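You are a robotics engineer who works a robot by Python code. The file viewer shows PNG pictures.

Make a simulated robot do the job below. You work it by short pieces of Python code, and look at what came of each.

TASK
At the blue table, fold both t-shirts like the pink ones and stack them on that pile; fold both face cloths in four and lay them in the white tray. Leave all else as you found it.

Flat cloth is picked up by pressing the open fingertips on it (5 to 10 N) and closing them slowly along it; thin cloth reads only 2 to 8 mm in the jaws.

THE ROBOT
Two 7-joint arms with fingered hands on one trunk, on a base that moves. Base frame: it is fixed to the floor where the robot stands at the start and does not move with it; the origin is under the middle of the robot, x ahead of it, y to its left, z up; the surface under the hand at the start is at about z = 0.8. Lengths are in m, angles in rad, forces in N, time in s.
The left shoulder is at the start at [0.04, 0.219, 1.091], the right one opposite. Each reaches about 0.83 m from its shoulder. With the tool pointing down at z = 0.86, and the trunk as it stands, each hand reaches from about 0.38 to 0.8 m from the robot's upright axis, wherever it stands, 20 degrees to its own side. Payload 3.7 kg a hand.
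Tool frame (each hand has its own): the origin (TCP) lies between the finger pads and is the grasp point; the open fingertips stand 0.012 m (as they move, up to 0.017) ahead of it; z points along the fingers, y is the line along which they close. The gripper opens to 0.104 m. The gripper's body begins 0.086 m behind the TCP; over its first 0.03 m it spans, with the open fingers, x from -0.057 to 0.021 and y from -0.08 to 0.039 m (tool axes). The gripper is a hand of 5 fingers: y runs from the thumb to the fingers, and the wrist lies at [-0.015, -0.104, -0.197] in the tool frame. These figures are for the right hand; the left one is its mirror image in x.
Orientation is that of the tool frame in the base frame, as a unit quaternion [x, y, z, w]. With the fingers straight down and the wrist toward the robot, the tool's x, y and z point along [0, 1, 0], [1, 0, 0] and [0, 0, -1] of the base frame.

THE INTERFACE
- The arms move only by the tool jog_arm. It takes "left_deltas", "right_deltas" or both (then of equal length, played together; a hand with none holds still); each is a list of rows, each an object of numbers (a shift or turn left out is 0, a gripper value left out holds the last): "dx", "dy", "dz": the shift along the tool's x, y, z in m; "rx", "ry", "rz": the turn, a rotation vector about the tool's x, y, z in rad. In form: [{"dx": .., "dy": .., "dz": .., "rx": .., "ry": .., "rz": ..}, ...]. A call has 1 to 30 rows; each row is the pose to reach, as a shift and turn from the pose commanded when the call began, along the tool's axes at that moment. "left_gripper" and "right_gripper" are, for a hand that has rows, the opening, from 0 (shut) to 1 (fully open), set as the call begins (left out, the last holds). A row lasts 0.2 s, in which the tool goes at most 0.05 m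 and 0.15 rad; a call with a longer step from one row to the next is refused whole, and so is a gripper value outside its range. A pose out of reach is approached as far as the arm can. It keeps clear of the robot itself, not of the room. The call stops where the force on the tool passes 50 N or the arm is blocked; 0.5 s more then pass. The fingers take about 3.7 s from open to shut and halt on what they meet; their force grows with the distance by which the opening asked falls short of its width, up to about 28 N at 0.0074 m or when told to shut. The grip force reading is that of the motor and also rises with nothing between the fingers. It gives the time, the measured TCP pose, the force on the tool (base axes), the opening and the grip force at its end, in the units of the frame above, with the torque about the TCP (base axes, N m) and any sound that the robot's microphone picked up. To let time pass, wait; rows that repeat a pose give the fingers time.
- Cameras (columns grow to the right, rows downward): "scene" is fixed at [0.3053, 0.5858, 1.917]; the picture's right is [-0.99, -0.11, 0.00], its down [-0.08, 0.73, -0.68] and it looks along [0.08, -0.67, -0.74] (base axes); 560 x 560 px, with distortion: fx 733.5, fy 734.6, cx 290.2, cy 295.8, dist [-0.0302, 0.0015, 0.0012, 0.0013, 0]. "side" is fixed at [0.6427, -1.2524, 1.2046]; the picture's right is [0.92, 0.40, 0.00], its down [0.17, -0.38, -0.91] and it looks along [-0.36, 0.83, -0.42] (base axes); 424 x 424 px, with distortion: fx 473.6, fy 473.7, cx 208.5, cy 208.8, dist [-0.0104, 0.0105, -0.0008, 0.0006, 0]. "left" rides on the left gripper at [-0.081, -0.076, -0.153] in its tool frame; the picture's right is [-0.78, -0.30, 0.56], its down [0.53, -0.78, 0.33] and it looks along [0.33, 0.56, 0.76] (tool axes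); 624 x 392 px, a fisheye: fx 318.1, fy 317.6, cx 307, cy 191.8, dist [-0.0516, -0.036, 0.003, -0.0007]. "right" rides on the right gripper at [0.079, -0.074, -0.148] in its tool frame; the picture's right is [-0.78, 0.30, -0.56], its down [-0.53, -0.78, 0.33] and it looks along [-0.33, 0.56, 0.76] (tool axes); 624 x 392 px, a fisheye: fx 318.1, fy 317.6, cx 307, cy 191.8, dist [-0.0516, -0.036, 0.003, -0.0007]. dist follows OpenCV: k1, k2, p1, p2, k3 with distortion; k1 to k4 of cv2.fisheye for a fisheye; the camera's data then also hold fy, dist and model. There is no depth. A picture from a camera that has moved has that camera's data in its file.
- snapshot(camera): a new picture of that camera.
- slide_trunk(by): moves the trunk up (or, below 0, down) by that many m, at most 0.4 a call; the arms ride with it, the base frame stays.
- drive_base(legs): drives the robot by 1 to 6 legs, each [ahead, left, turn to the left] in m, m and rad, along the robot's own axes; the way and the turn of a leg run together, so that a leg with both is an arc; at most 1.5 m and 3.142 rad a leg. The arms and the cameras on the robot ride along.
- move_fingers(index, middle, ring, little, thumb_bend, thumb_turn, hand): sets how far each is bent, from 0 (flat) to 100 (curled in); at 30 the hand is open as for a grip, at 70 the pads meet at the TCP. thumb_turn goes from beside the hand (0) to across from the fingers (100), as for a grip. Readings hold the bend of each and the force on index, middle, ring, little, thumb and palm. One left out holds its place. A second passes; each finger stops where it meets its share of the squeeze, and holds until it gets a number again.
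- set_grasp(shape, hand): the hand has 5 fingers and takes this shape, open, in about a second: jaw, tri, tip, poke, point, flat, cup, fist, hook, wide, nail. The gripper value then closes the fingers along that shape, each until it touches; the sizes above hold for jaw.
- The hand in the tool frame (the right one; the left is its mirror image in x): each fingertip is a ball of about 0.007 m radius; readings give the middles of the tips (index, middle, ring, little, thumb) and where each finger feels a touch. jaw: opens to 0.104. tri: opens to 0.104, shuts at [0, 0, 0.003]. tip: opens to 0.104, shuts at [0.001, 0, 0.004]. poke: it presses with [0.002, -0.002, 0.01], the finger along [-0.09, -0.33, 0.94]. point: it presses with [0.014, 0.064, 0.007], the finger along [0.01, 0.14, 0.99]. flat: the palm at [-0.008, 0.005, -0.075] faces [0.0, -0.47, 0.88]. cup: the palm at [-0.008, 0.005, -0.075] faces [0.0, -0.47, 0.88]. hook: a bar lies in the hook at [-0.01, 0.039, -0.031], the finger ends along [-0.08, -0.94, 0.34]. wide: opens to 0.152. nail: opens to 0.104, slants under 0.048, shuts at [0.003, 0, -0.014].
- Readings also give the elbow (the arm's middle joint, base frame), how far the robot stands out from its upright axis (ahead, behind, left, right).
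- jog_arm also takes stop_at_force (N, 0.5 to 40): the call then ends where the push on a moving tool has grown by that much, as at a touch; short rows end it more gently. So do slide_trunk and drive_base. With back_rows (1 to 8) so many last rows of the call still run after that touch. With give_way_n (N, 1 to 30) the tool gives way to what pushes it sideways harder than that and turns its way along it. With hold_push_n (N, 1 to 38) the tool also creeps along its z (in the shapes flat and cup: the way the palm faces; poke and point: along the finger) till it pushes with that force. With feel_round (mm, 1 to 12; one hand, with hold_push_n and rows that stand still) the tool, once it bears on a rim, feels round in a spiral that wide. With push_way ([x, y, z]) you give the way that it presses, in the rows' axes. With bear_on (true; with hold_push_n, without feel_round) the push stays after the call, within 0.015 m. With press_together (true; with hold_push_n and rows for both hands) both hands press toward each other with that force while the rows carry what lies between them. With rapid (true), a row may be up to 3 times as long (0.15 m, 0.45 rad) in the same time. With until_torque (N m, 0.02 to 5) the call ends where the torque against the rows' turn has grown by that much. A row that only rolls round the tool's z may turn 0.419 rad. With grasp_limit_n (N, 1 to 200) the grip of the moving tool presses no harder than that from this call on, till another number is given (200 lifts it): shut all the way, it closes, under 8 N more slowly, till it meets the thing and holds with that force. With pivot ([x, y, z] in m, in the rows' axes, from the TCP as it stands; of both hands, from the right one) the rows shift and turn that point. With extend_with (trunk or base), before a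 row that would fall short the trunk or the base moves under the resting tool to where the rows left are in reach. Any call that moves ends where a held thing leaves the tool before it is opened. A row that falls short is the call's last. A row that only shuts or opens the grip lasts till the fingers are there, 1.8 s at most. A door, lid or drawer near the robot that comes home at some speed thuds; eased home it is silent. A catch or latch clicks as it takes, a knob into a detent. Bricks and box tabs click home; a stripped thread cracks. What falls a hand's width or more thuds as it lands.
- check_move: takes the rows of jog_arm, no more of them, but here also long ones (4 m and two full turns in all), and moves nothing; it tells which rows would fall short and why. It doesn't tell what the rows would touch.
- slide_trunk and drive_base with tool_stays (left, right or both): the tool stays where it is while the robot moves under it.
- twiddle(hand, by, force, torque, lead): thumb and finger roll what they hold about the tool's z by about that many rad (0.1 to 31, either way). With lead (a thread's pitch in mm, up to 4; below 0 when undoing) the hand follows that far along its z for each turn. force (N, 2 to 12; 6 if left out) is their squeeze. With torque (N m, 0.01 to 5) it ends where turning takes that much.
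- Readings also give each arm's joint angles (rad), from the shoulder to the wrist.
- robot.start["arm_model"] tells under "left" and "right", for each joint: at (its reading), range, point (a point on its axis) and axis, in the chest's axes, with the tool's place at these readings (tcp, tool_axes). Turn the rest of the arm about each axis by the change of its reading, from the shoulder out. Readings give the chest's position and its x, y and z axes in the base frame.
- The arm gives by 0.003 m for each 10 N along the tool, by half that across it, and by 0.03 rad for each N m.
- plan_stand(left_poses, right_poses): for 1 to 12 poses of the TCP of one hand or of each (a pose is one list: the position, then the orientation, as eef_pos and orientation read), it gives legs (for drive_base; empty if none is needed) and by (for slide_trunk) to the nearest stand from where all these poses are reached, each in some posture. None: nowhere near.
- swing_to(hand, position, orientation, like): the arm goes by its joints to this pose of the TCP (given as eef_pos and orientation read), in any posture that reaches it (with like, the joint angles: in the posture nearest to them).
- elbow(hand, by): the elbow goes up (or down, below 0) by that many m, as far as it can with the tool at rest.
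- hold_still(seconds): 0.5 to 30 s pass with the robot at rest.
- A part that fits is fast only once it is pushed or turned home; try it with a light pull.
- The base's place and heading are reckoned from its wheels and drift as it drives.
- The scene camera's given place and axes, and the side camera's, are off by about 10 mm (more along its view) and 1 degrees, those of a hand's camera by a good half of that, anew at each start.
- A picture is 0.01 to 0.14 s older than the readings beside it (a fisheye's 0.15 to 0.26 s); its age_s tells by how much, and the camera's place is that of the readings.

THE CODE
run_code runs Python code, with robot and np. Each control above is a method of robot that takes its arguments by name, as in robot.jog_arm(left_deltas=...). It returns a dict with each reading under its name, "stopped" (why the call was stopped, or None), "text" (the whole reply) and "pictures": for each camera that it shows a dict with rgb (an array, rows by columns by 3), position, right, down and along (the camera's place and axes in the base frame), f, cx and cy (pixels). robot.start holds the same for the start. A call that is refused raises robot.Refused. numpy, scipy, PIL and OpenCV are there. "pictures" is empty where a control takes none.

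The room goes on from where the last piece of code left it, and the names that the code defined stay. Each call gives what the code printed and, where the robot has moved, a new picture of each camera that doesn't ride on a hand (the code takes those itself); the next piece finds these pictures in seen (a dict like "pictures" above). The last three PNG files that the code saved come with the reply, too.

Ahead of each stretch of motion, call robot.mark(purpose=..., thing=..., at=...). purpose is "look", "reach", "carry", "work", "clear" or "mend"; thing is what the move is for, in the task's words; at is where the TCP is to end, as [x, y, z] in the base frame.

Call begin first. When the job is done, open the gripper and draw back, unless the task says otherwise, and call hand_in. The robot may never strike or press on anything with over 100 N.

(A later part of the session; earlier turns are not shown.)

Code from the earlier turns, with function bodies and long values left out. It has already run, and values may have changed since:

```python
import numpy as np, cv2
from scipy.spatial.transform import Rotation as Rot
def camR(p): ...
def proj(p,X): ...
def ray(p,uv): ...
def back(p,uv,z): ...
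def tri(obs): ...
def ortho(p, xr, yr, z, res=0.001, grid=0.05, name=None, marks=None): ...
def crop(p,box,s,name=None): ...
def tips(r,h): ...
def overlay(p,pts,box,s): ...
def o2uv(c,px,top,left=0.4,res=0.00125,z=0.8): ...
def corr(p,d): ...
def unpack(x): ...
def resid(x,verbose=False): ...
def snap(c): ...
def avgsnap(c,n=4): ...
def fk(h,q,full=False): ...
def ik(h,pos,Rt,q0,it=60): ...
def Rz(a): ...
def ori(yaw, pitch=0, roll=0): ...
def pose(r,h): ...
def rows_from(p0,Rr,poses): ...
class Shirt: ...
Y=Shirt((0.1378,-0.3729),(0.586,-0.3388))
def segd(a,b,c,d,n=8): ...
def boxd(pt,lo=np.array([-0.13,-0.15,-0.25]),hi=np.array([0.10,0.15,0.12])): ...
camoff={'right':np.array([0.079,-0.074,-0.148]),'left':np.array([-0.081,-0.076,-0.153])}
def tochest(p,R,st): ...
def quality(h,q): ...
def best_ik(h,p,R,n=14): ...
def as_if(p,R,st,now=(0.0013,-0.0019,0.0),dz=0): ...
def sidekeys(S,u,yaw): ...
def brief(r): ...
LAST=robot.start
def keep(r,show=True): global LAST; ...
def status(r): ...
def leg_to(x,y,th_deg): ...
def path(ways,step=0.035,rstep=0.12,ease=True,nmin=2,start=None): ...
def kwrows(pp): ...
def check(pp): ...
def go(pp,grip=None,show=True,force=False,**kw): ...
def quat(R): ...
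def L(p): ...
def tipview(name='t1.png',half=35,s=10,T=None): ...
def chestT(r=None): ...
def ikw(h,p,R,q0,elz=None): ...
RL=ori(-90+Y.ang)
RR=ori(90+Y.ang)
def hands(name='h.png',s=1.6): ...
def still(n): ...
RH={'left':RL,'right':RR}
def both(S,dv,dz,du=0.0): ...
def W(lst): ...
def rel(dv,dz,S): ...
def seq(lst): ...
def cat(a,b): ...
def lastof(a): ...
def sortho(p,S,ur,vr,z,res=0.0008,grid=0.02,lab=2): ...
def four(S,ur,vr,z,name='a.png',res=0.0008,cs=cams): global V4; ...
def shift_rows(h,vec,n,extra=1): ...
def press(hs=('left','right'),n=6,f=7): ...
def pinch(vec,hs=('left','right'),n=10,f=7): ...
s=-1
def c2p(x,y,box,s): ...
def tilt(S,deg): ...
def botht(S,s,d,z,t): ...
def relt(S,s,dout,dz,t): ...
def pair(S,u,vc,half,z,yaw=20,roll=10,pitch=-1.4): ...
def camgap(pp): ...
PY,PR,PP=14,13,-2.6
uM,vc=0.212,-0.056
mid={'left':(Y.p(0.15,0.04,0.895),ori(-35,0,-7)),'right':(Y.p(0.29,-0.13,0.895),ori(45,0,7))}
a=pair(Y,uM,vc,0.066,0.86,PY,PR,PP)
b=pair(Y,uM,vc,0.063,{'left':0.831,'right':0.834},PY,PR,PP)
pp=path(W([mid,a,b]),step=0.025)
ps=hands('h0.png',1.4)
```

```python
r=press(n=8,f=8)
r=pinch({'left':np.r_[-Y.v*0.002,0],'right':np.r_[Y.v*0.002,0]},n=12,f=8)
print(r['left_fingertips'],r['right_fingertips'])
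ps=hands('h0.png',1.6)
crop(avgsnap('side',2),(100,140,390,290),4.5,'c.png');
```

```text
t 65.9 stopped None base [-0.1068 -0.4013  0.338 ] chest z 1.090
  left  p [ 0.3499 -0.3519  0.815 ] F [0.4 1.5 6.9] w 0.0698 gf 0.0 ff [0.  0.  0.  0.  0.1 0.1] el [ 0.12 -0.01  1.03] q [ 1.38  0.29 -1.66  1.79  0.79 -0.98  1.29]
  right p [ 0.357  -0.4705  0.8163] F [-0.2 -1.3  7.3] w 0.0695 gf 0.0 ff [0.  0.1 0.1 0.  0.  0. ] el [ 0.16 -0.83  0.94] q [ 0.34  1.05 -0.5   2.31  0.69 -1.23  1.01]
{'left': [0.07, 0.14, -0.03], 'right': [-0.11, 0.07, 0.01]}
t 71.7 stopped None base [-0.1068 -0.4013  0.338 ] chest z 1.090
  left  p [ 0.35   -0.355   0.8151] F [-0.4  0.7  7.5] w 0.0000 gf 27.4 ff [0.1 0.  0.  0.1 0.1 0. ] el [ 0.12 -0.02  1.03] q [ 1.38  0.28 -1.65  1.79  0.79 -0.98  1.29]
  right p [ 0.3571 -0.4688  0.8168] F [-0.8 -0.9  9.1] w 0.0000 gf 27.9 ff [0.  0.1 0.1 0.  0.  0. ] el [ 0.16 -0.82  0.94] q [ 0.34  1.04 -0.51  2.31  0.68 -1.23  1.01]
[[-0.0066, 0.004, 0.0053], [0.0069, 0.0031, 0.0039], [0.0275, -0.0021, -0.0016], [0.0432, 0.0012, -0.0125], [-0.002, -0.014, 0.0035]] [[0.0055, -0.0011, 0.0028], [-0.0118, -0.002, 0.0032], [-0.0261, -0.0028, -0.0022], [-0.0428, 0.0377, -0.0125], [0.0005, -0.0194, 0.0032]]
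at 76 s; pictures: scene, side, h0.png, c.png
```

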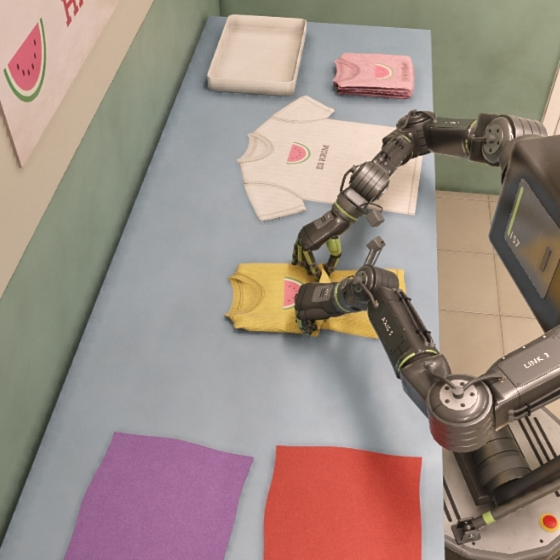

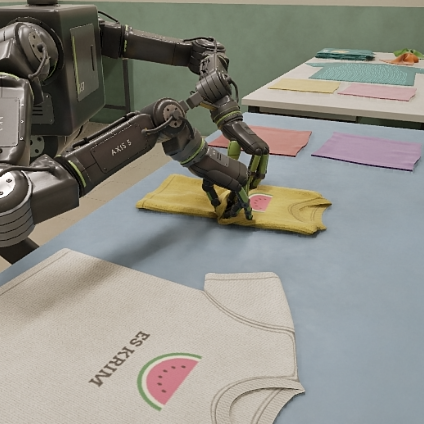

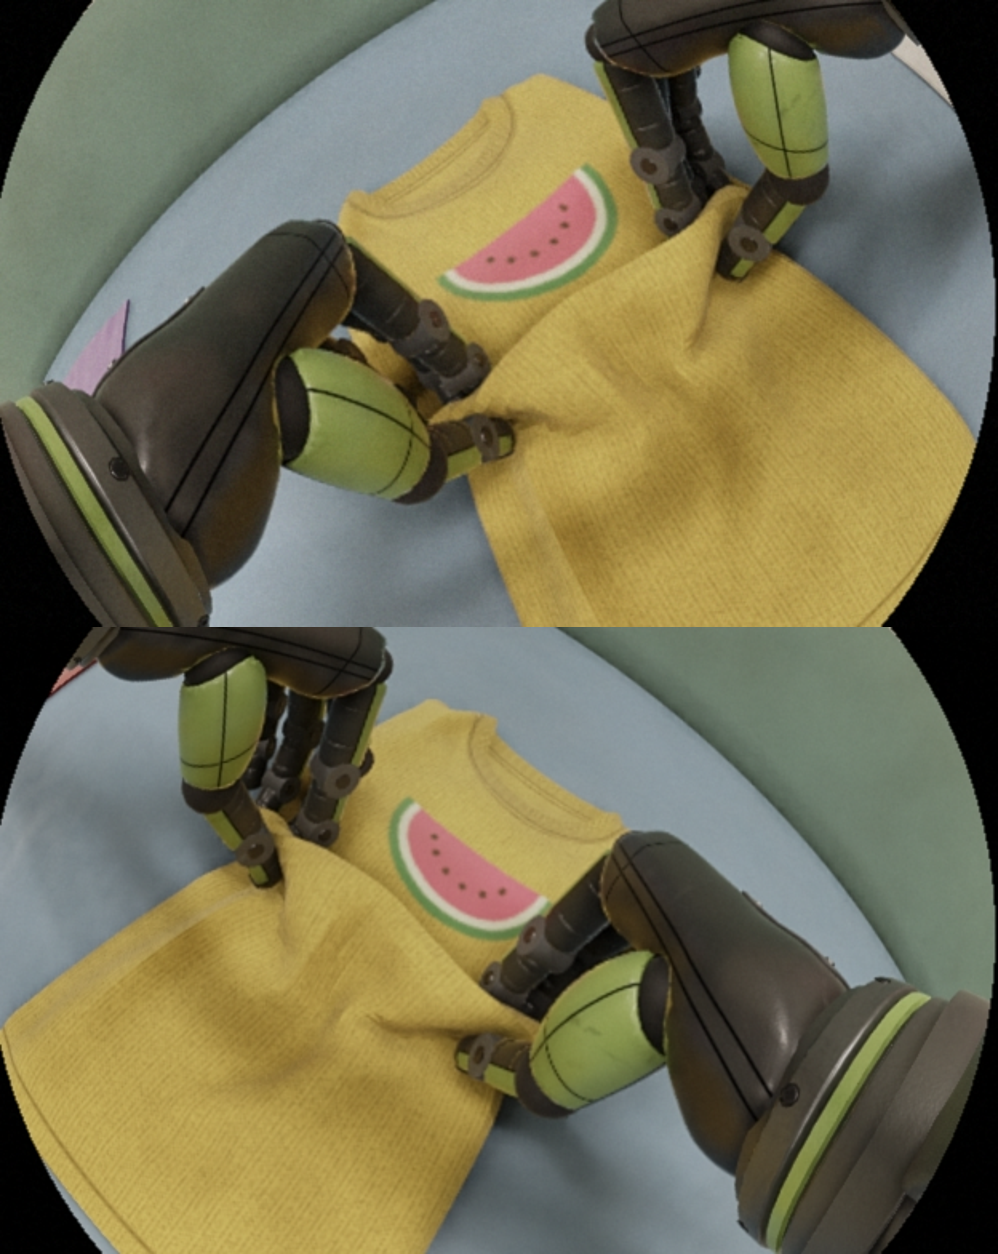

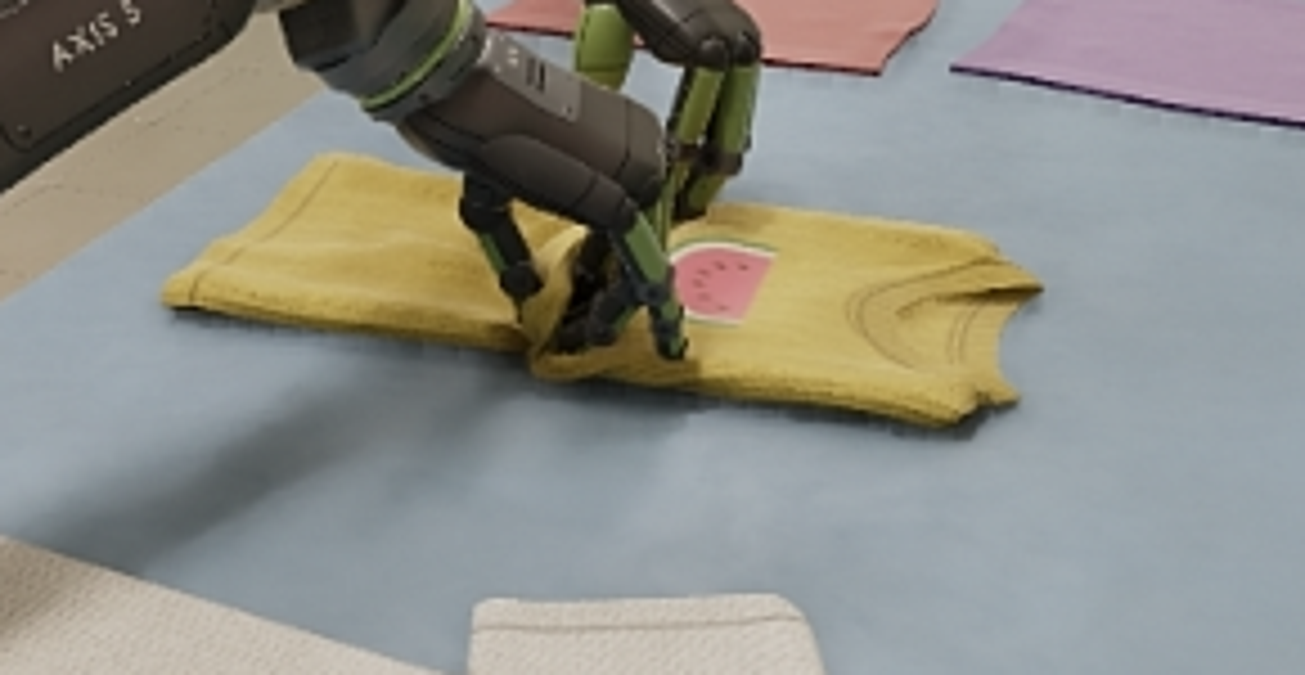

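```python
P0={h:pose(LAST,h) for h in ['left','right']}
def up(dz,sp): return {h:(P0[h][0]+np.r_[Y.v*sp*(1 if h=='left' else -1),dz],P0[h][1]) for h in P0}
robot.mark(purpose='work',thing='yellow t-shirt, fold in half',at=L(P0['right'][0]+[0,0,0.25]))
pp=path(W([up(0.03,0.002),up(0.13,0.004)]),step=0.018); print(camgap(pp).min())
r=go(pp)
ps=hands('h0.png',1.4)
crop(avgsnap('side',2),(100,60,390,290),4.5,'c.png');
```

```text
0.069
t 78.5 stopped None base [-0.1068 -0.4013  0.338 ] chest z 1.088
  left  p [ 0.3502 -0.3511  0.9411] F [-0.3 -1.3 -0.2] w 0.0000 gf 27.8 ff [0.  0.  0.1 0.  0.  0. ] el [ 0.12 -0.01  1.1 ] q [ 1.61  0.3  -1.5   1.83  1.1  -1.13  1.21]
  right p [ 0.3578 -0.4718  0.9426] F [-0.5  1.9 -0.2] w 0.0000 gf 28.2 ff [0. 0. 0. 0. 0. 0.] el [ 0.21 -0.8   0.97] q [ 0.73  1.03 -0.41  2.35  1.04 -1.58  1.01]
at 79 s; pictures: scene, side, h0.png, c.png
```

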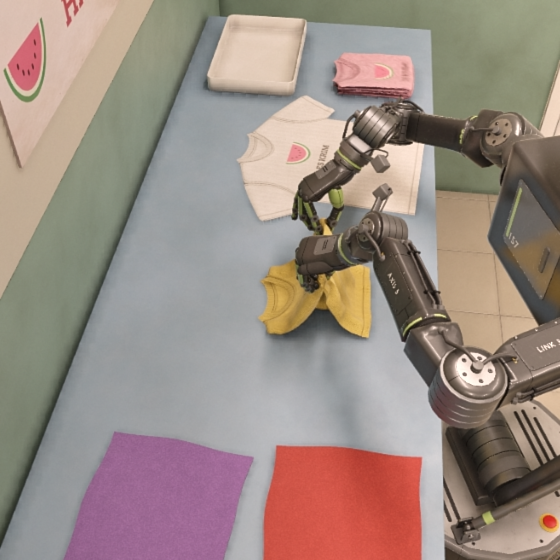

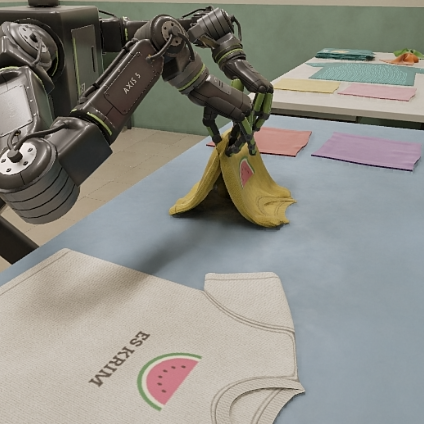

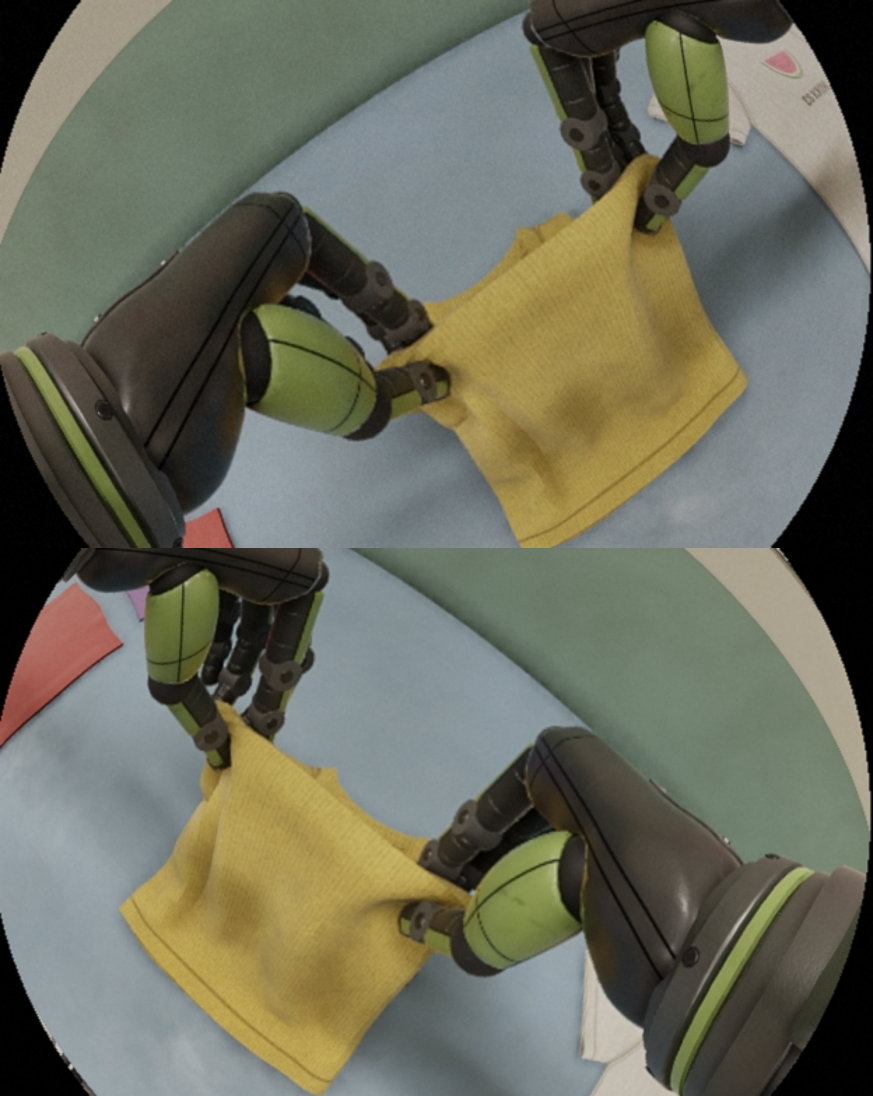

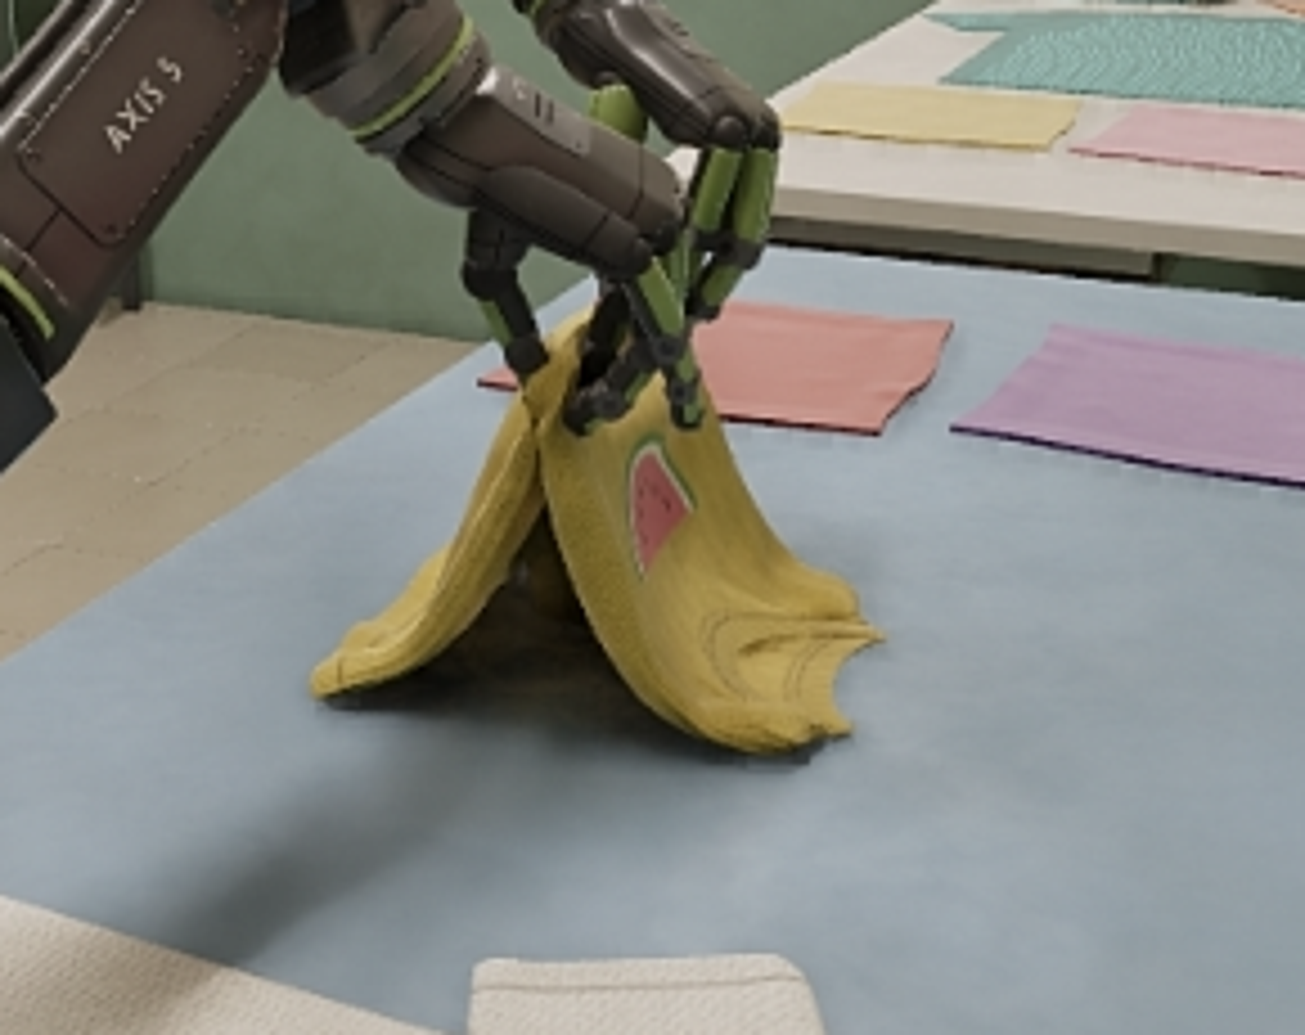

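```python
r=keep(robot.slide_trunk(by=0.125))
ps=hands('h0.png',1.4)
crop(avgsnap('side',2),(120,20,350,250),4.5,'c.png')
crop(avgsnap('scene',2),(230,130,430,330),5,'a.png');
```

```text
t 81.3 stopped None base [-0.1068 -0.4013  0.338 ] chest z 1.215
  left  p [ 0.3497 -0.3513  1.0654] F [-0.6 -1.4  0.2] w 0.0000 gf 28.2 ff [0.  0.  0.1 0.  0.  0. ] el [ 0.12 -0.01  1.23] q [ 1.62  0.3  -1.51  1.84  1.1  -1.13  1.22]
  right p [ 0.3584 -0.4723  1.0669] F [-0.5  1.5 -0.4] w 0.0000 gf 27.5 ff [0.1 0.1 0.1 0.  0.1 0. ] el [ 0.21 -0.81  1.1 ] q [ 0.72  1.03 -0.4   2.36  1.04 -1.57  1.02]
at 82 s; pictures: scene, side, h0.png, c.png, a.png
```

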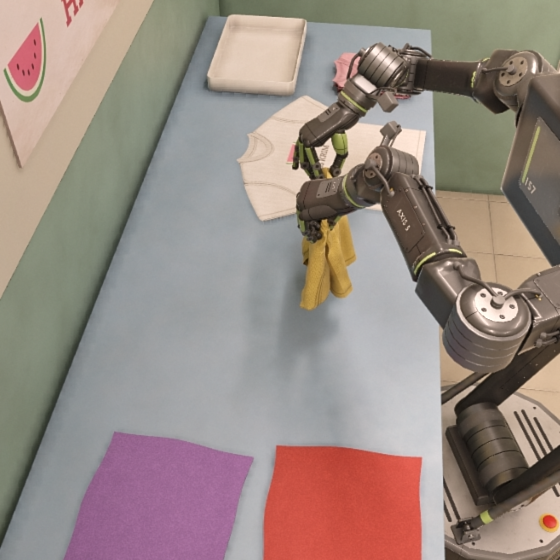

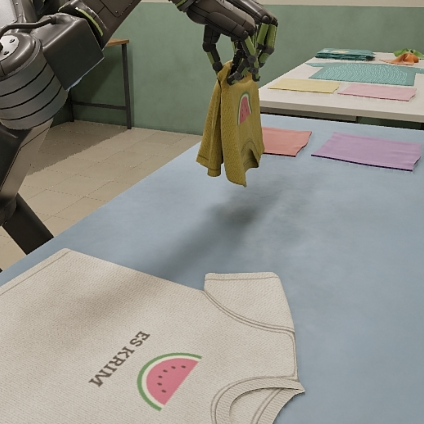

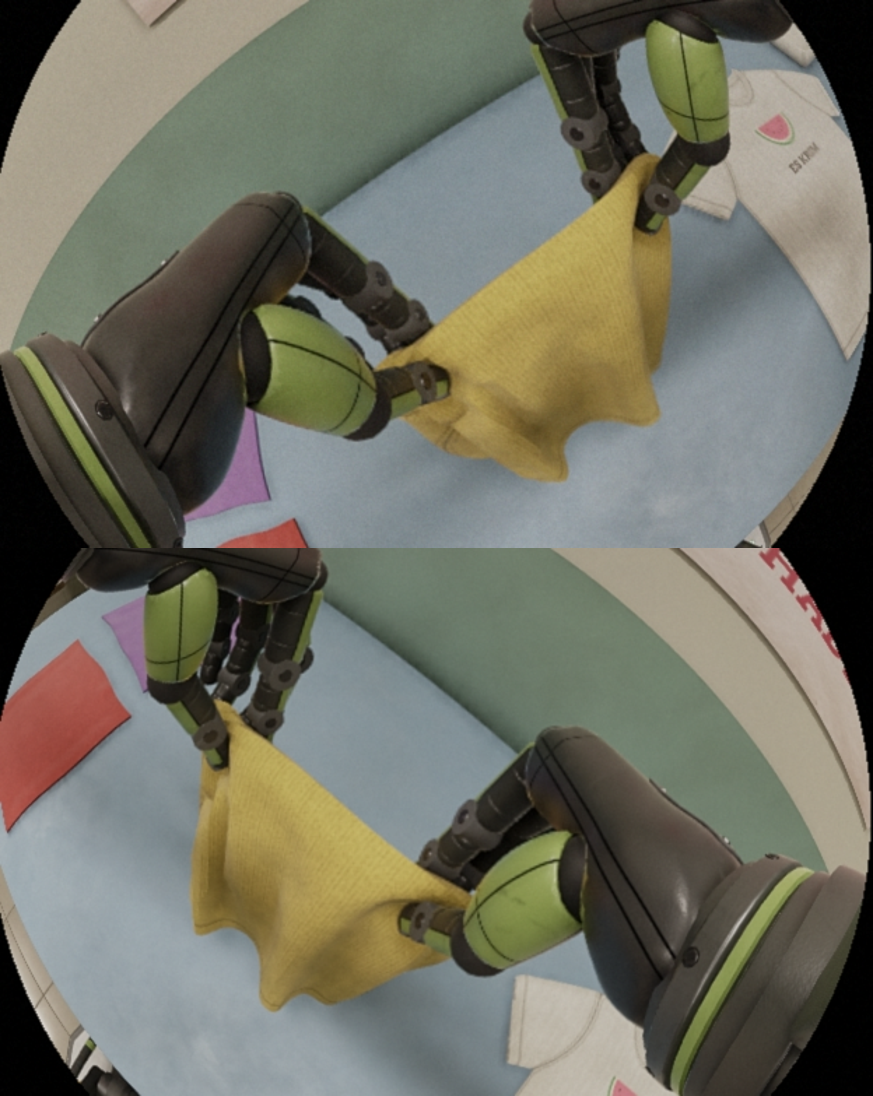

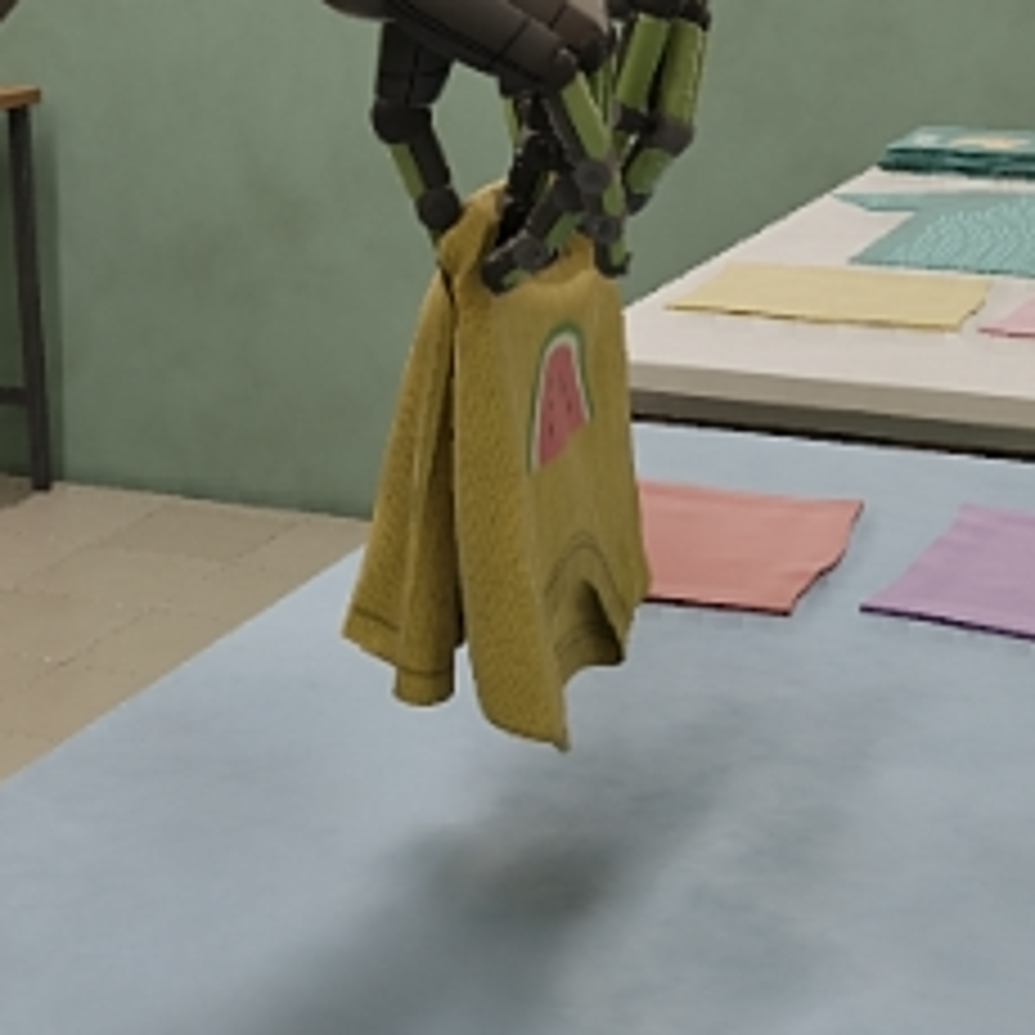

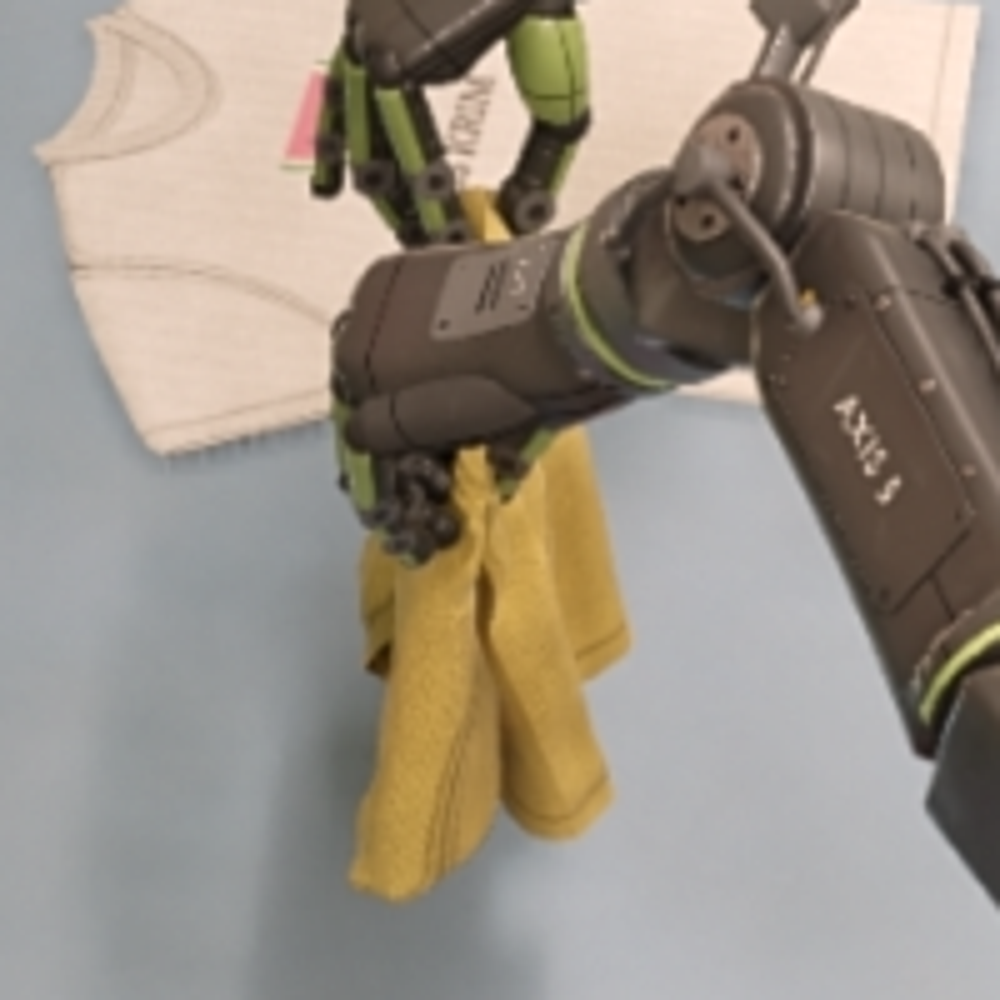

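```python
sd=avgsnap('side',2); sc=avgsnap('scene',2)
X,e=tri([(sd,c2p(345,635,(120,20),4.5)),(sc,c2p(630,645,(230,130),5)),(ps[0],c2p(655,422,(0,0),1.4))]); print('hem bulge',X,e)
X,e=tri([(sd,c2p(566,748,(120,20),4.5)),(sc,c2p(368,672,(230,130),5))]); print('collar R',X,e)
X,e=tri([(sd,c2p(620,660,(120,20),4.5)),(sc,c2p(352,880,(230,130),5))]); print('collar L',X,e)
def grab_frame(ang):
    global CF
    m=(pose(LAST,'left')[0]+pose(LAST,'right')[0])/2; M=Rz(-np.radians(ang))
    CF={h:(M@(pose(LAST,h)[0]-m),M@pose(LAST,h)[1]) for h in ['left','right']}; print('mid',m)
def carrier(p,yaw,t):
    M=Rz(np.radians(yaw))@Rot.from_rotvec([0,-np.radians(t),0]).as_matrix()
    return {h:(np.asarray(p,float)+M@CF[h][0],M@CF[h][1]) for h in CF}
grab_frame(Y.ang); print(carrier([0,0,0],0,30)['left'][1][:,2])
now=(LAST['robot x, y, heading'][0],LAST['robot x, y, heading'][1],np.degrees(LAST['robot x, y, heading'][2]))
for st in [(-0.28,-1.20,0),(-0.26,-1.18,0),(-0.30,-1.20,5)]:
    keys=[carrier([x,-1.258,z],2,t) for x,z,t in [(0.41,1.06,15),(0.41,1.01,20),(0.33,0.97,30),(0.26,0.91,35),(0.195,0.865,35),(0.17,0.93,0)]]
    pp={h:[as_if(*k[h],st,now) for k in keys] for h in CF}
    print(st,check(pp))
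    for k in [keys[0],keys[4]]:
        for h in CF:
            q,e,el=ikw(h,*as_if(*k[h],st,now),LAST[h+'_joint angles']); 
            print('   ',h,q.round(2),(Rz(np.radians(st[2]-now[2]))@(el-[now[0],now[1],0])+[st[0],st[1],0]).round(2))
```

```text
hem bulge [ 0.2801 -0.446   0.8951] [0.26662510474693785, 0.5514296970212397, 1.0373098338769076]
collar R [ 0.3851 -0.4528  0.8615] [0.15080783640395004, 0.16883552637300175]
collar L [ 0.3765 -0.3412  0.862 ] [1.3762936408986446, 1.4760475935669422]
mid [ 0.354  -0.4118  1.0661]
[ 0.4791 -0.2292 -0.8473]
(-0.28, -1.2, 0) [('every row is in reach', '')]
    left [ 1.56  0.31 -1.56  1.2   0.94 -0.78  0.97] [ 0.07 -0.9   1.21]
    right [ 1.13  0.4  -0.72  1.26  0.85 -1.05  0.27] [ 0.03 -1.53  1.1 ]
    left [ 1.04  0.5  -1.89  1.92 -0.47 -1.23  1.87] [ 0.   -0.85  1.06]
    right [ 0.02  0.58 -0.53  2.01 -0.1  -0.49  0.67] [-0.22 -1.58  0.94]
(-0.26, -1.18, 0) [('every row is in reach', '')]
    left [ 1.56  0.3  -1.57  1.29  0.88 -0.83  1.08] [ 0.09 -0.88  1.21]
    right [ 1.08  0.48 -0.7   1.38  0.86 -1.08  0.29] [ 0.04 -1.53  1.09]
    left [ 1.05  0.43 -1.94  1.94 -0.46 -1.33  1.88] [ 0.03 -0.85  1.06]
    right [-0.09  0.61 -0.45  2.06 -0.05 -0.45  0.62] [-0.23 -1.57  0.95]
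(-0.3, -1.2, 5) [('every row is in reach', '')]
    left [ 1.55  0.1  -1.54  0.92  1.08 -0.71  0.76] [ 0.03 -0.94  1.21]
    right [ 1.11  0.49 -0.68  1.25  0.86 -1.04  0.26] [ 0.03 -1.53  1.1 ]
    left [ 1.04  0.41 -1.83  1.8  -0.44 -1.1   1.82] [-0.04 -0.85  1.06]
    right [-0.04  0.59 -0.43  2.   -0.1  -0.48  0.69] [-0.22 -1.58  0.95]
at 82 s; pictures: scene, side
```

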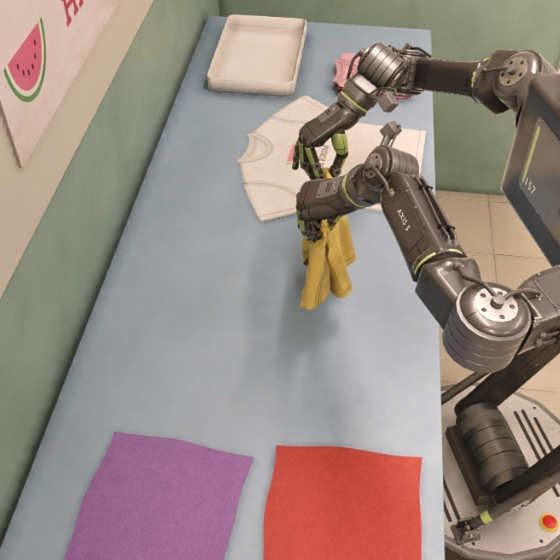

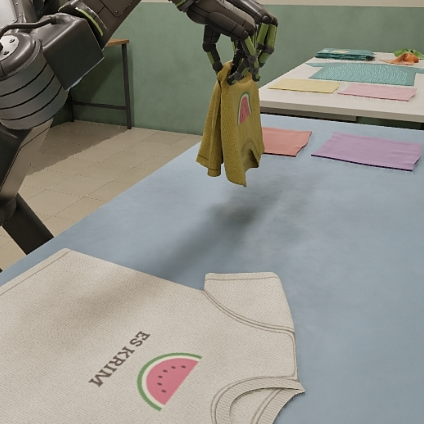

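```python
stP=(-0.28,-1.20,0)
k=carrier([0.385,-1.258,1.085],2,8)
tg={h:as_if(*k[h],stP,now) for h in k}
robot.mark(purpose='carry',thing='yellow t-shirt to the pink pile',at=[0.195,-1.32,0.865])
m=(tg['left'][0]+tg['right'][0])/2; m0=np.array([0.354,-0.4118,1.0661])
ways=W([carrier(m0+(m-m0)*f,Y.ang+(2+now[2]-Y.ang)*f,8*f) for f in (0.33,0.66,1.0)])
pp=path(ways,step=0.028); print(camgap(pp).min())
r=go(pp)
leg=leg_to(*stP); print(leg)
r=keep(robot.drive_base(legs=[leg])); print(r['stands out'])
ps=hands('h0.png',1.6)
```

```text
0.075
t 84.9 stopped None base [-0.1068 -0.4013  0.338 ] chest z 1.219
  left  p [ 0.5181 -0.1787  1.0864] F [-0.2 -0.9  0. ] w 0.0000 gf 28.5 ff [0.  0.  0.  0.1 0.1 0. ] el [ 0.12 -0.    1.23] q [ 1.6   0.33 -1.48  1.25  1.08 -0.94  0.9 ]
  right p [ 0.5612 -0.292   1.0855] F [-0.8  1.1 -0.4] w 0.0000 gf 27.8 ff [0.  0.1 0.  0.1 0.  0.1] el [ 0.3  -0.61  1.12] q [ 1.18  0.4  -0.7   1.3   0.9  -1.24  0.32]
[-0.3065282300451302, -0.761810791957538, -0.338]
t 90.3 stopped None base [-0.2779 -1.1802 -0.    ] chest z 1.220
  left  p [ 0.3901 -1.1772  1.0861] F [-0.4 -0.7 -0.4] w 0.0000 gf 28.0 ff [0.  0.  0.  0.  0.1 0. ] el [ 0.07 -0.88  1.23] q [ 1.59  0.33 -1.48  1.25  1.09 -0.94  0.9 ]
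  right p [ 0.3931 -1.2986  1.0852] F [-0.1  1.3 -0.5] w 0.0000 gf 28.3 ff [0.  0.1 0.  0.  0.  0. ] el [ 0.04 -1.51  1.12] q [ 1.18  0.4  -0.7   1.3   0.9  -1.24  0.32]
[0.73, 0.3, 0.37, 0.41]
at 91 s; pictures: scene, side, h0.png
```

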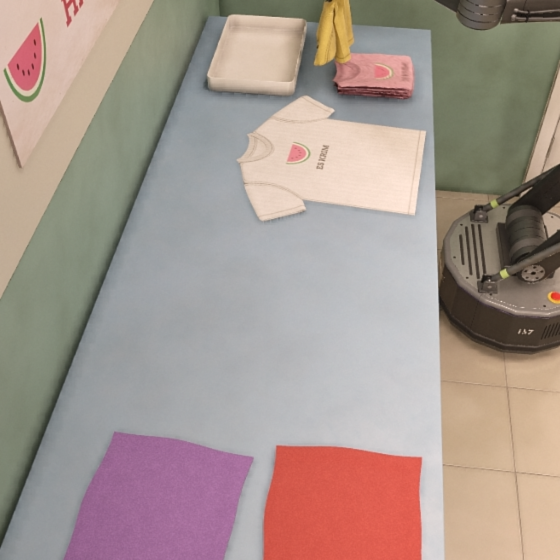

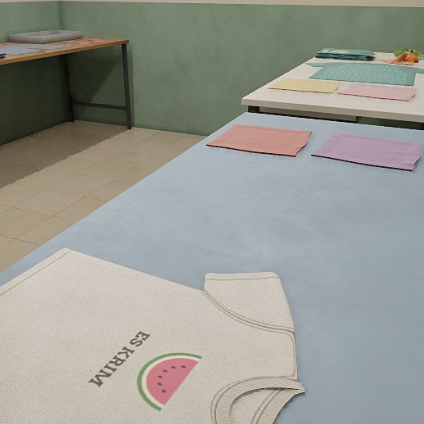

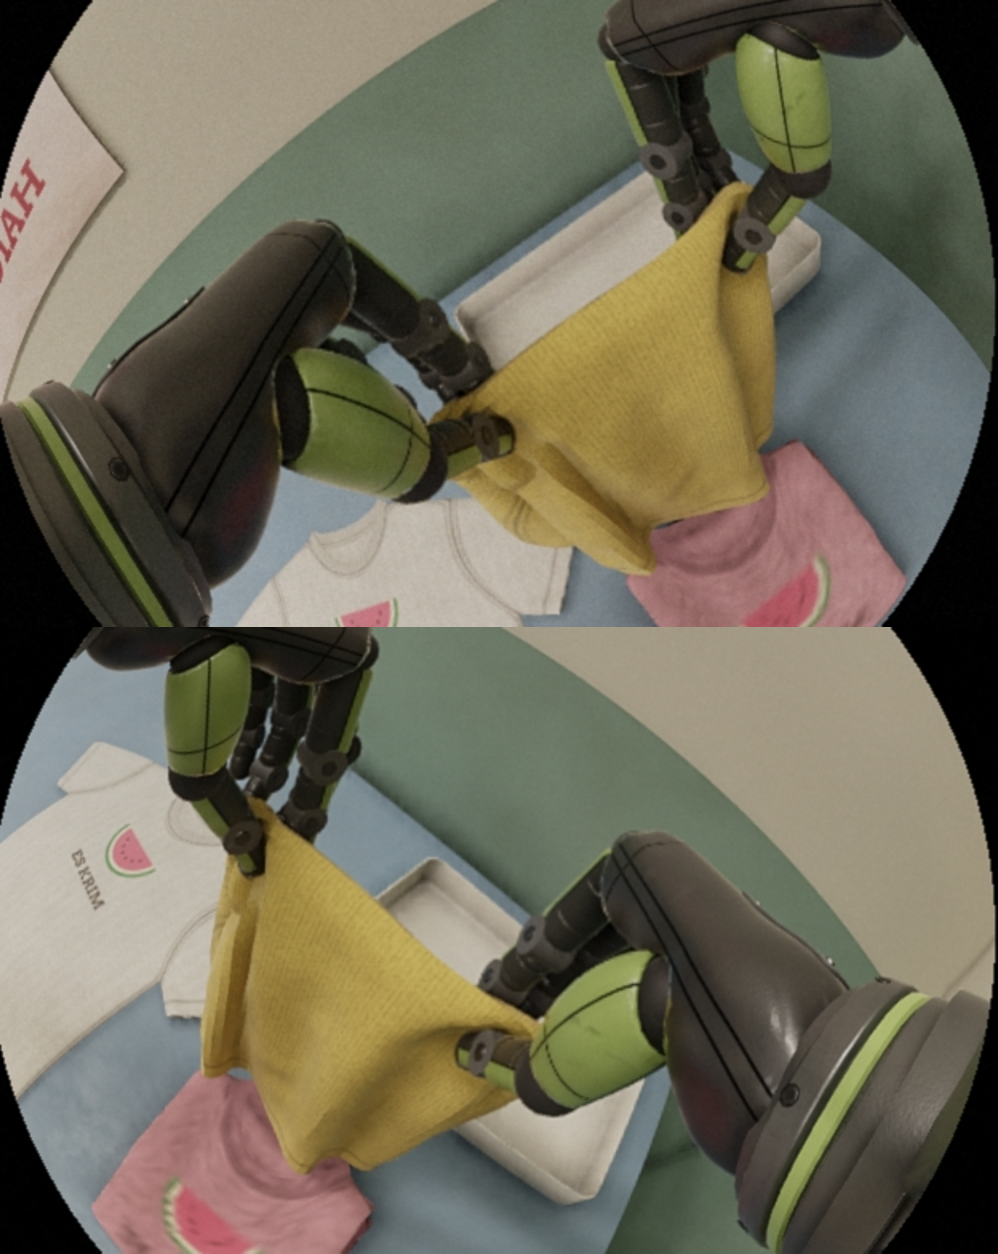

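```python
Wd=Shirt((0,0),(1,0))
four(Wd,(0.12,0.52),(-1.45,-1.0),0.833,cs=['left','right'],res=0.00065)
four(Wd,(0.3,0.80),(-1.6,-0.7),0.803,cs=['left','right'],res=0.0013,name='b.png')
sc=avgsnap('scene',4); crop(sc,(295,0,425,110),10,'c.png')
for n,a,b in [('melon R',(815,558),None),('pile far R',(800,441),(371,1212-627)),('hem bulge R',(767,492),(298,1172-627)),('hem bulge L',(652,573),(205,1075-627))]:
    if b: print(n,*tri([(V4['left'],c2p(*a,(0,0),1.6)),(V4['right'],c2p(*b,(0,0),1.6))]))
```

```text
pile far R [ 0.3605 -1.3495  0.7838] [0.642805098203516, 0.5821832677568016]
hem bulge R [ 0.3307 -1.2775  0.8763] [0.43693281252533844, 0.3597439162013013]
hem bulge L [ 0.3368 -1.1795  0.8732] [0.3468786293447714, 0.2692439575645599]
at 91 s; pictures: a.png, b.png, c.png
```

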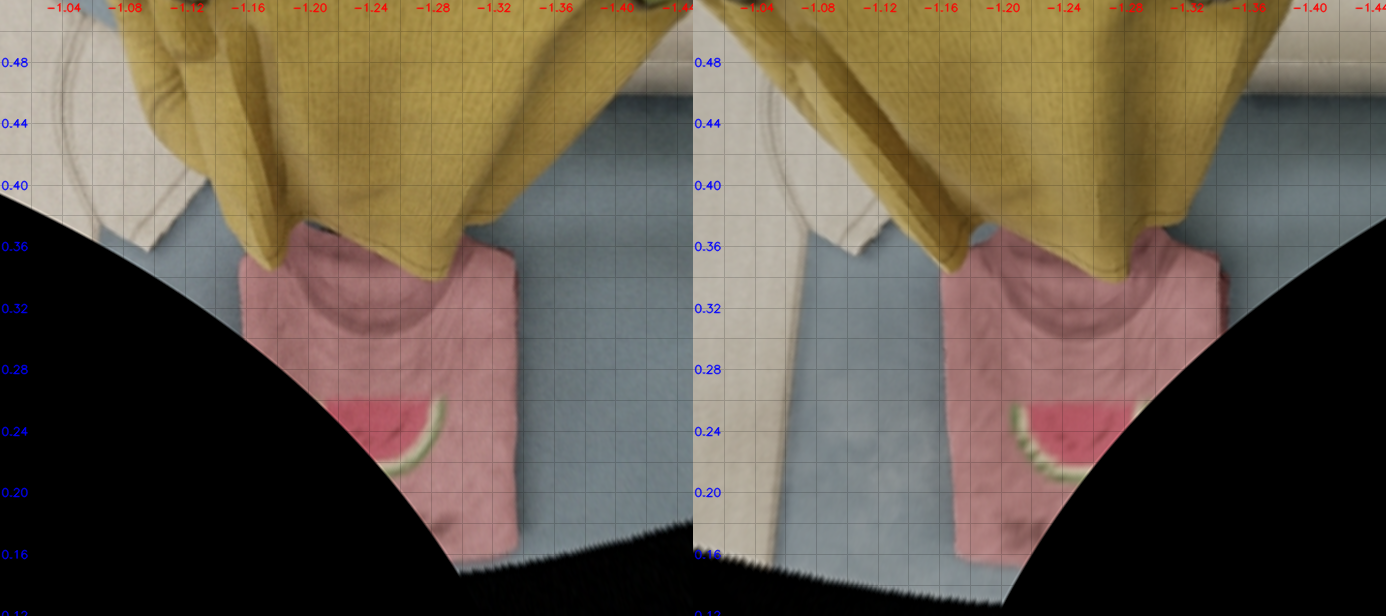

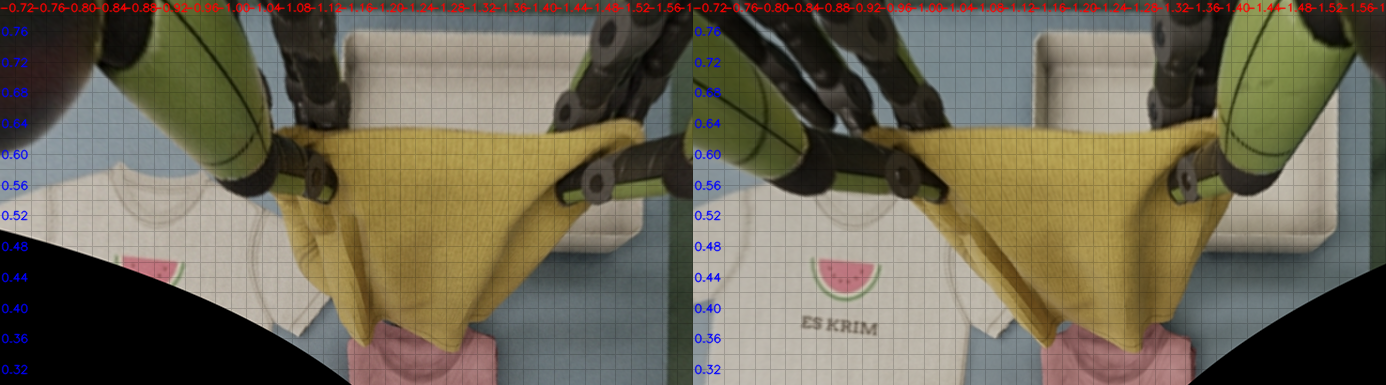

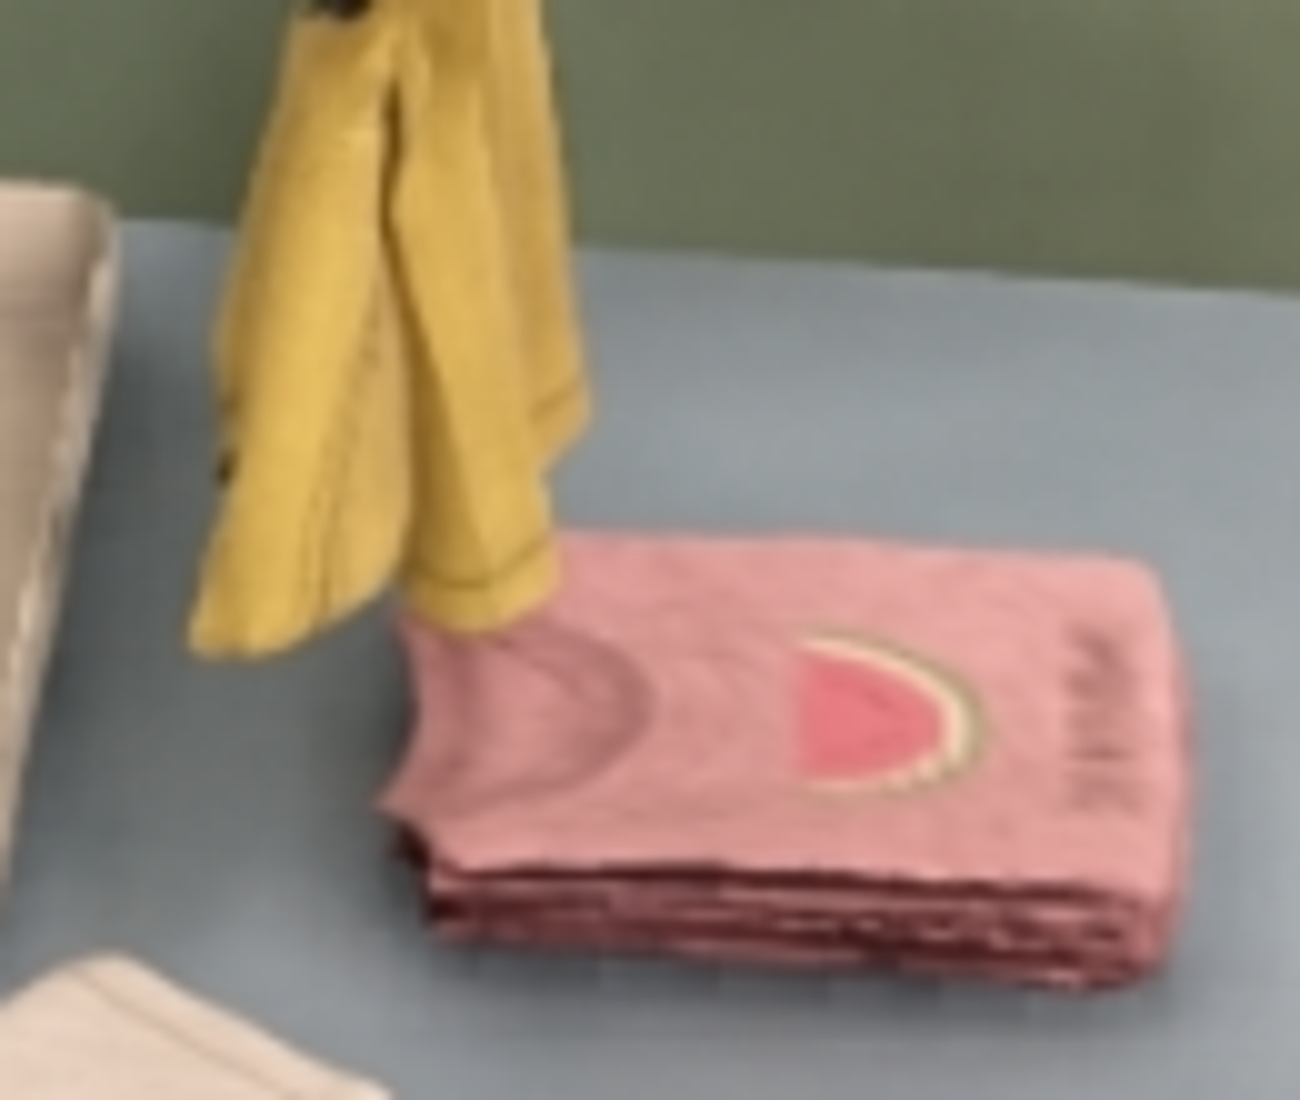

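```python
def lay(keys,y,yaw,step=0.014):
    return path(W([carrier([x,y,z],yaw,t) for x,z,t in keys]),step=step,rstep=0.07)
print(check(lay([(0.405,1.045,12),(0.405,1.003,16),(0.365,0.990,22),(0.32,0.968,28),(0.27,0.93,35),(0.225,0.89,38),(0.19,0.868,40)],-1.251,1.5)))
pp=lay([(0.405,1.045,12),(0.403,1.005,16),(0.365,0.990,22),(0.32,0.968,28)],-1.250,1.5); print(camgap(pp).min())
r=go(pp)
ps=hands('h0.png',1.6)
sc=avgsnap('scene',4); crop(sc,(295,0,445,110),9,'c.png');
```

```text
[('every row is in reach', '')]
0.074
t 94.4 stopped None base [-0.2779 -1.1803 -0.    ] chest z 1.220
  left  p [ 0.3181 -1.1893  0.9677] F [-0.1 -0.7  0.3] w 0.0000 gf 28.4 ff [0. 0. 0. 0. 0. 0.] el [ 0.04 -0.84  1.12] q [ 1.2   0.46 -1.53  1.72  0.09 -0.94  1.46]
  right p [ 0.3204 -1.3106  0.9688] F [-0.5  1.6  0.2] w 0.0000 gf 28.1 ff [0. 0. 0. 0. 0. 0.] el [-0.08 -1.57  1.  ] q [ 0.58  0.6  -0.62  1.81  0.45 -0.79  0.49]
at 96 s; pictures: scene, side, h0.png, c.png
```

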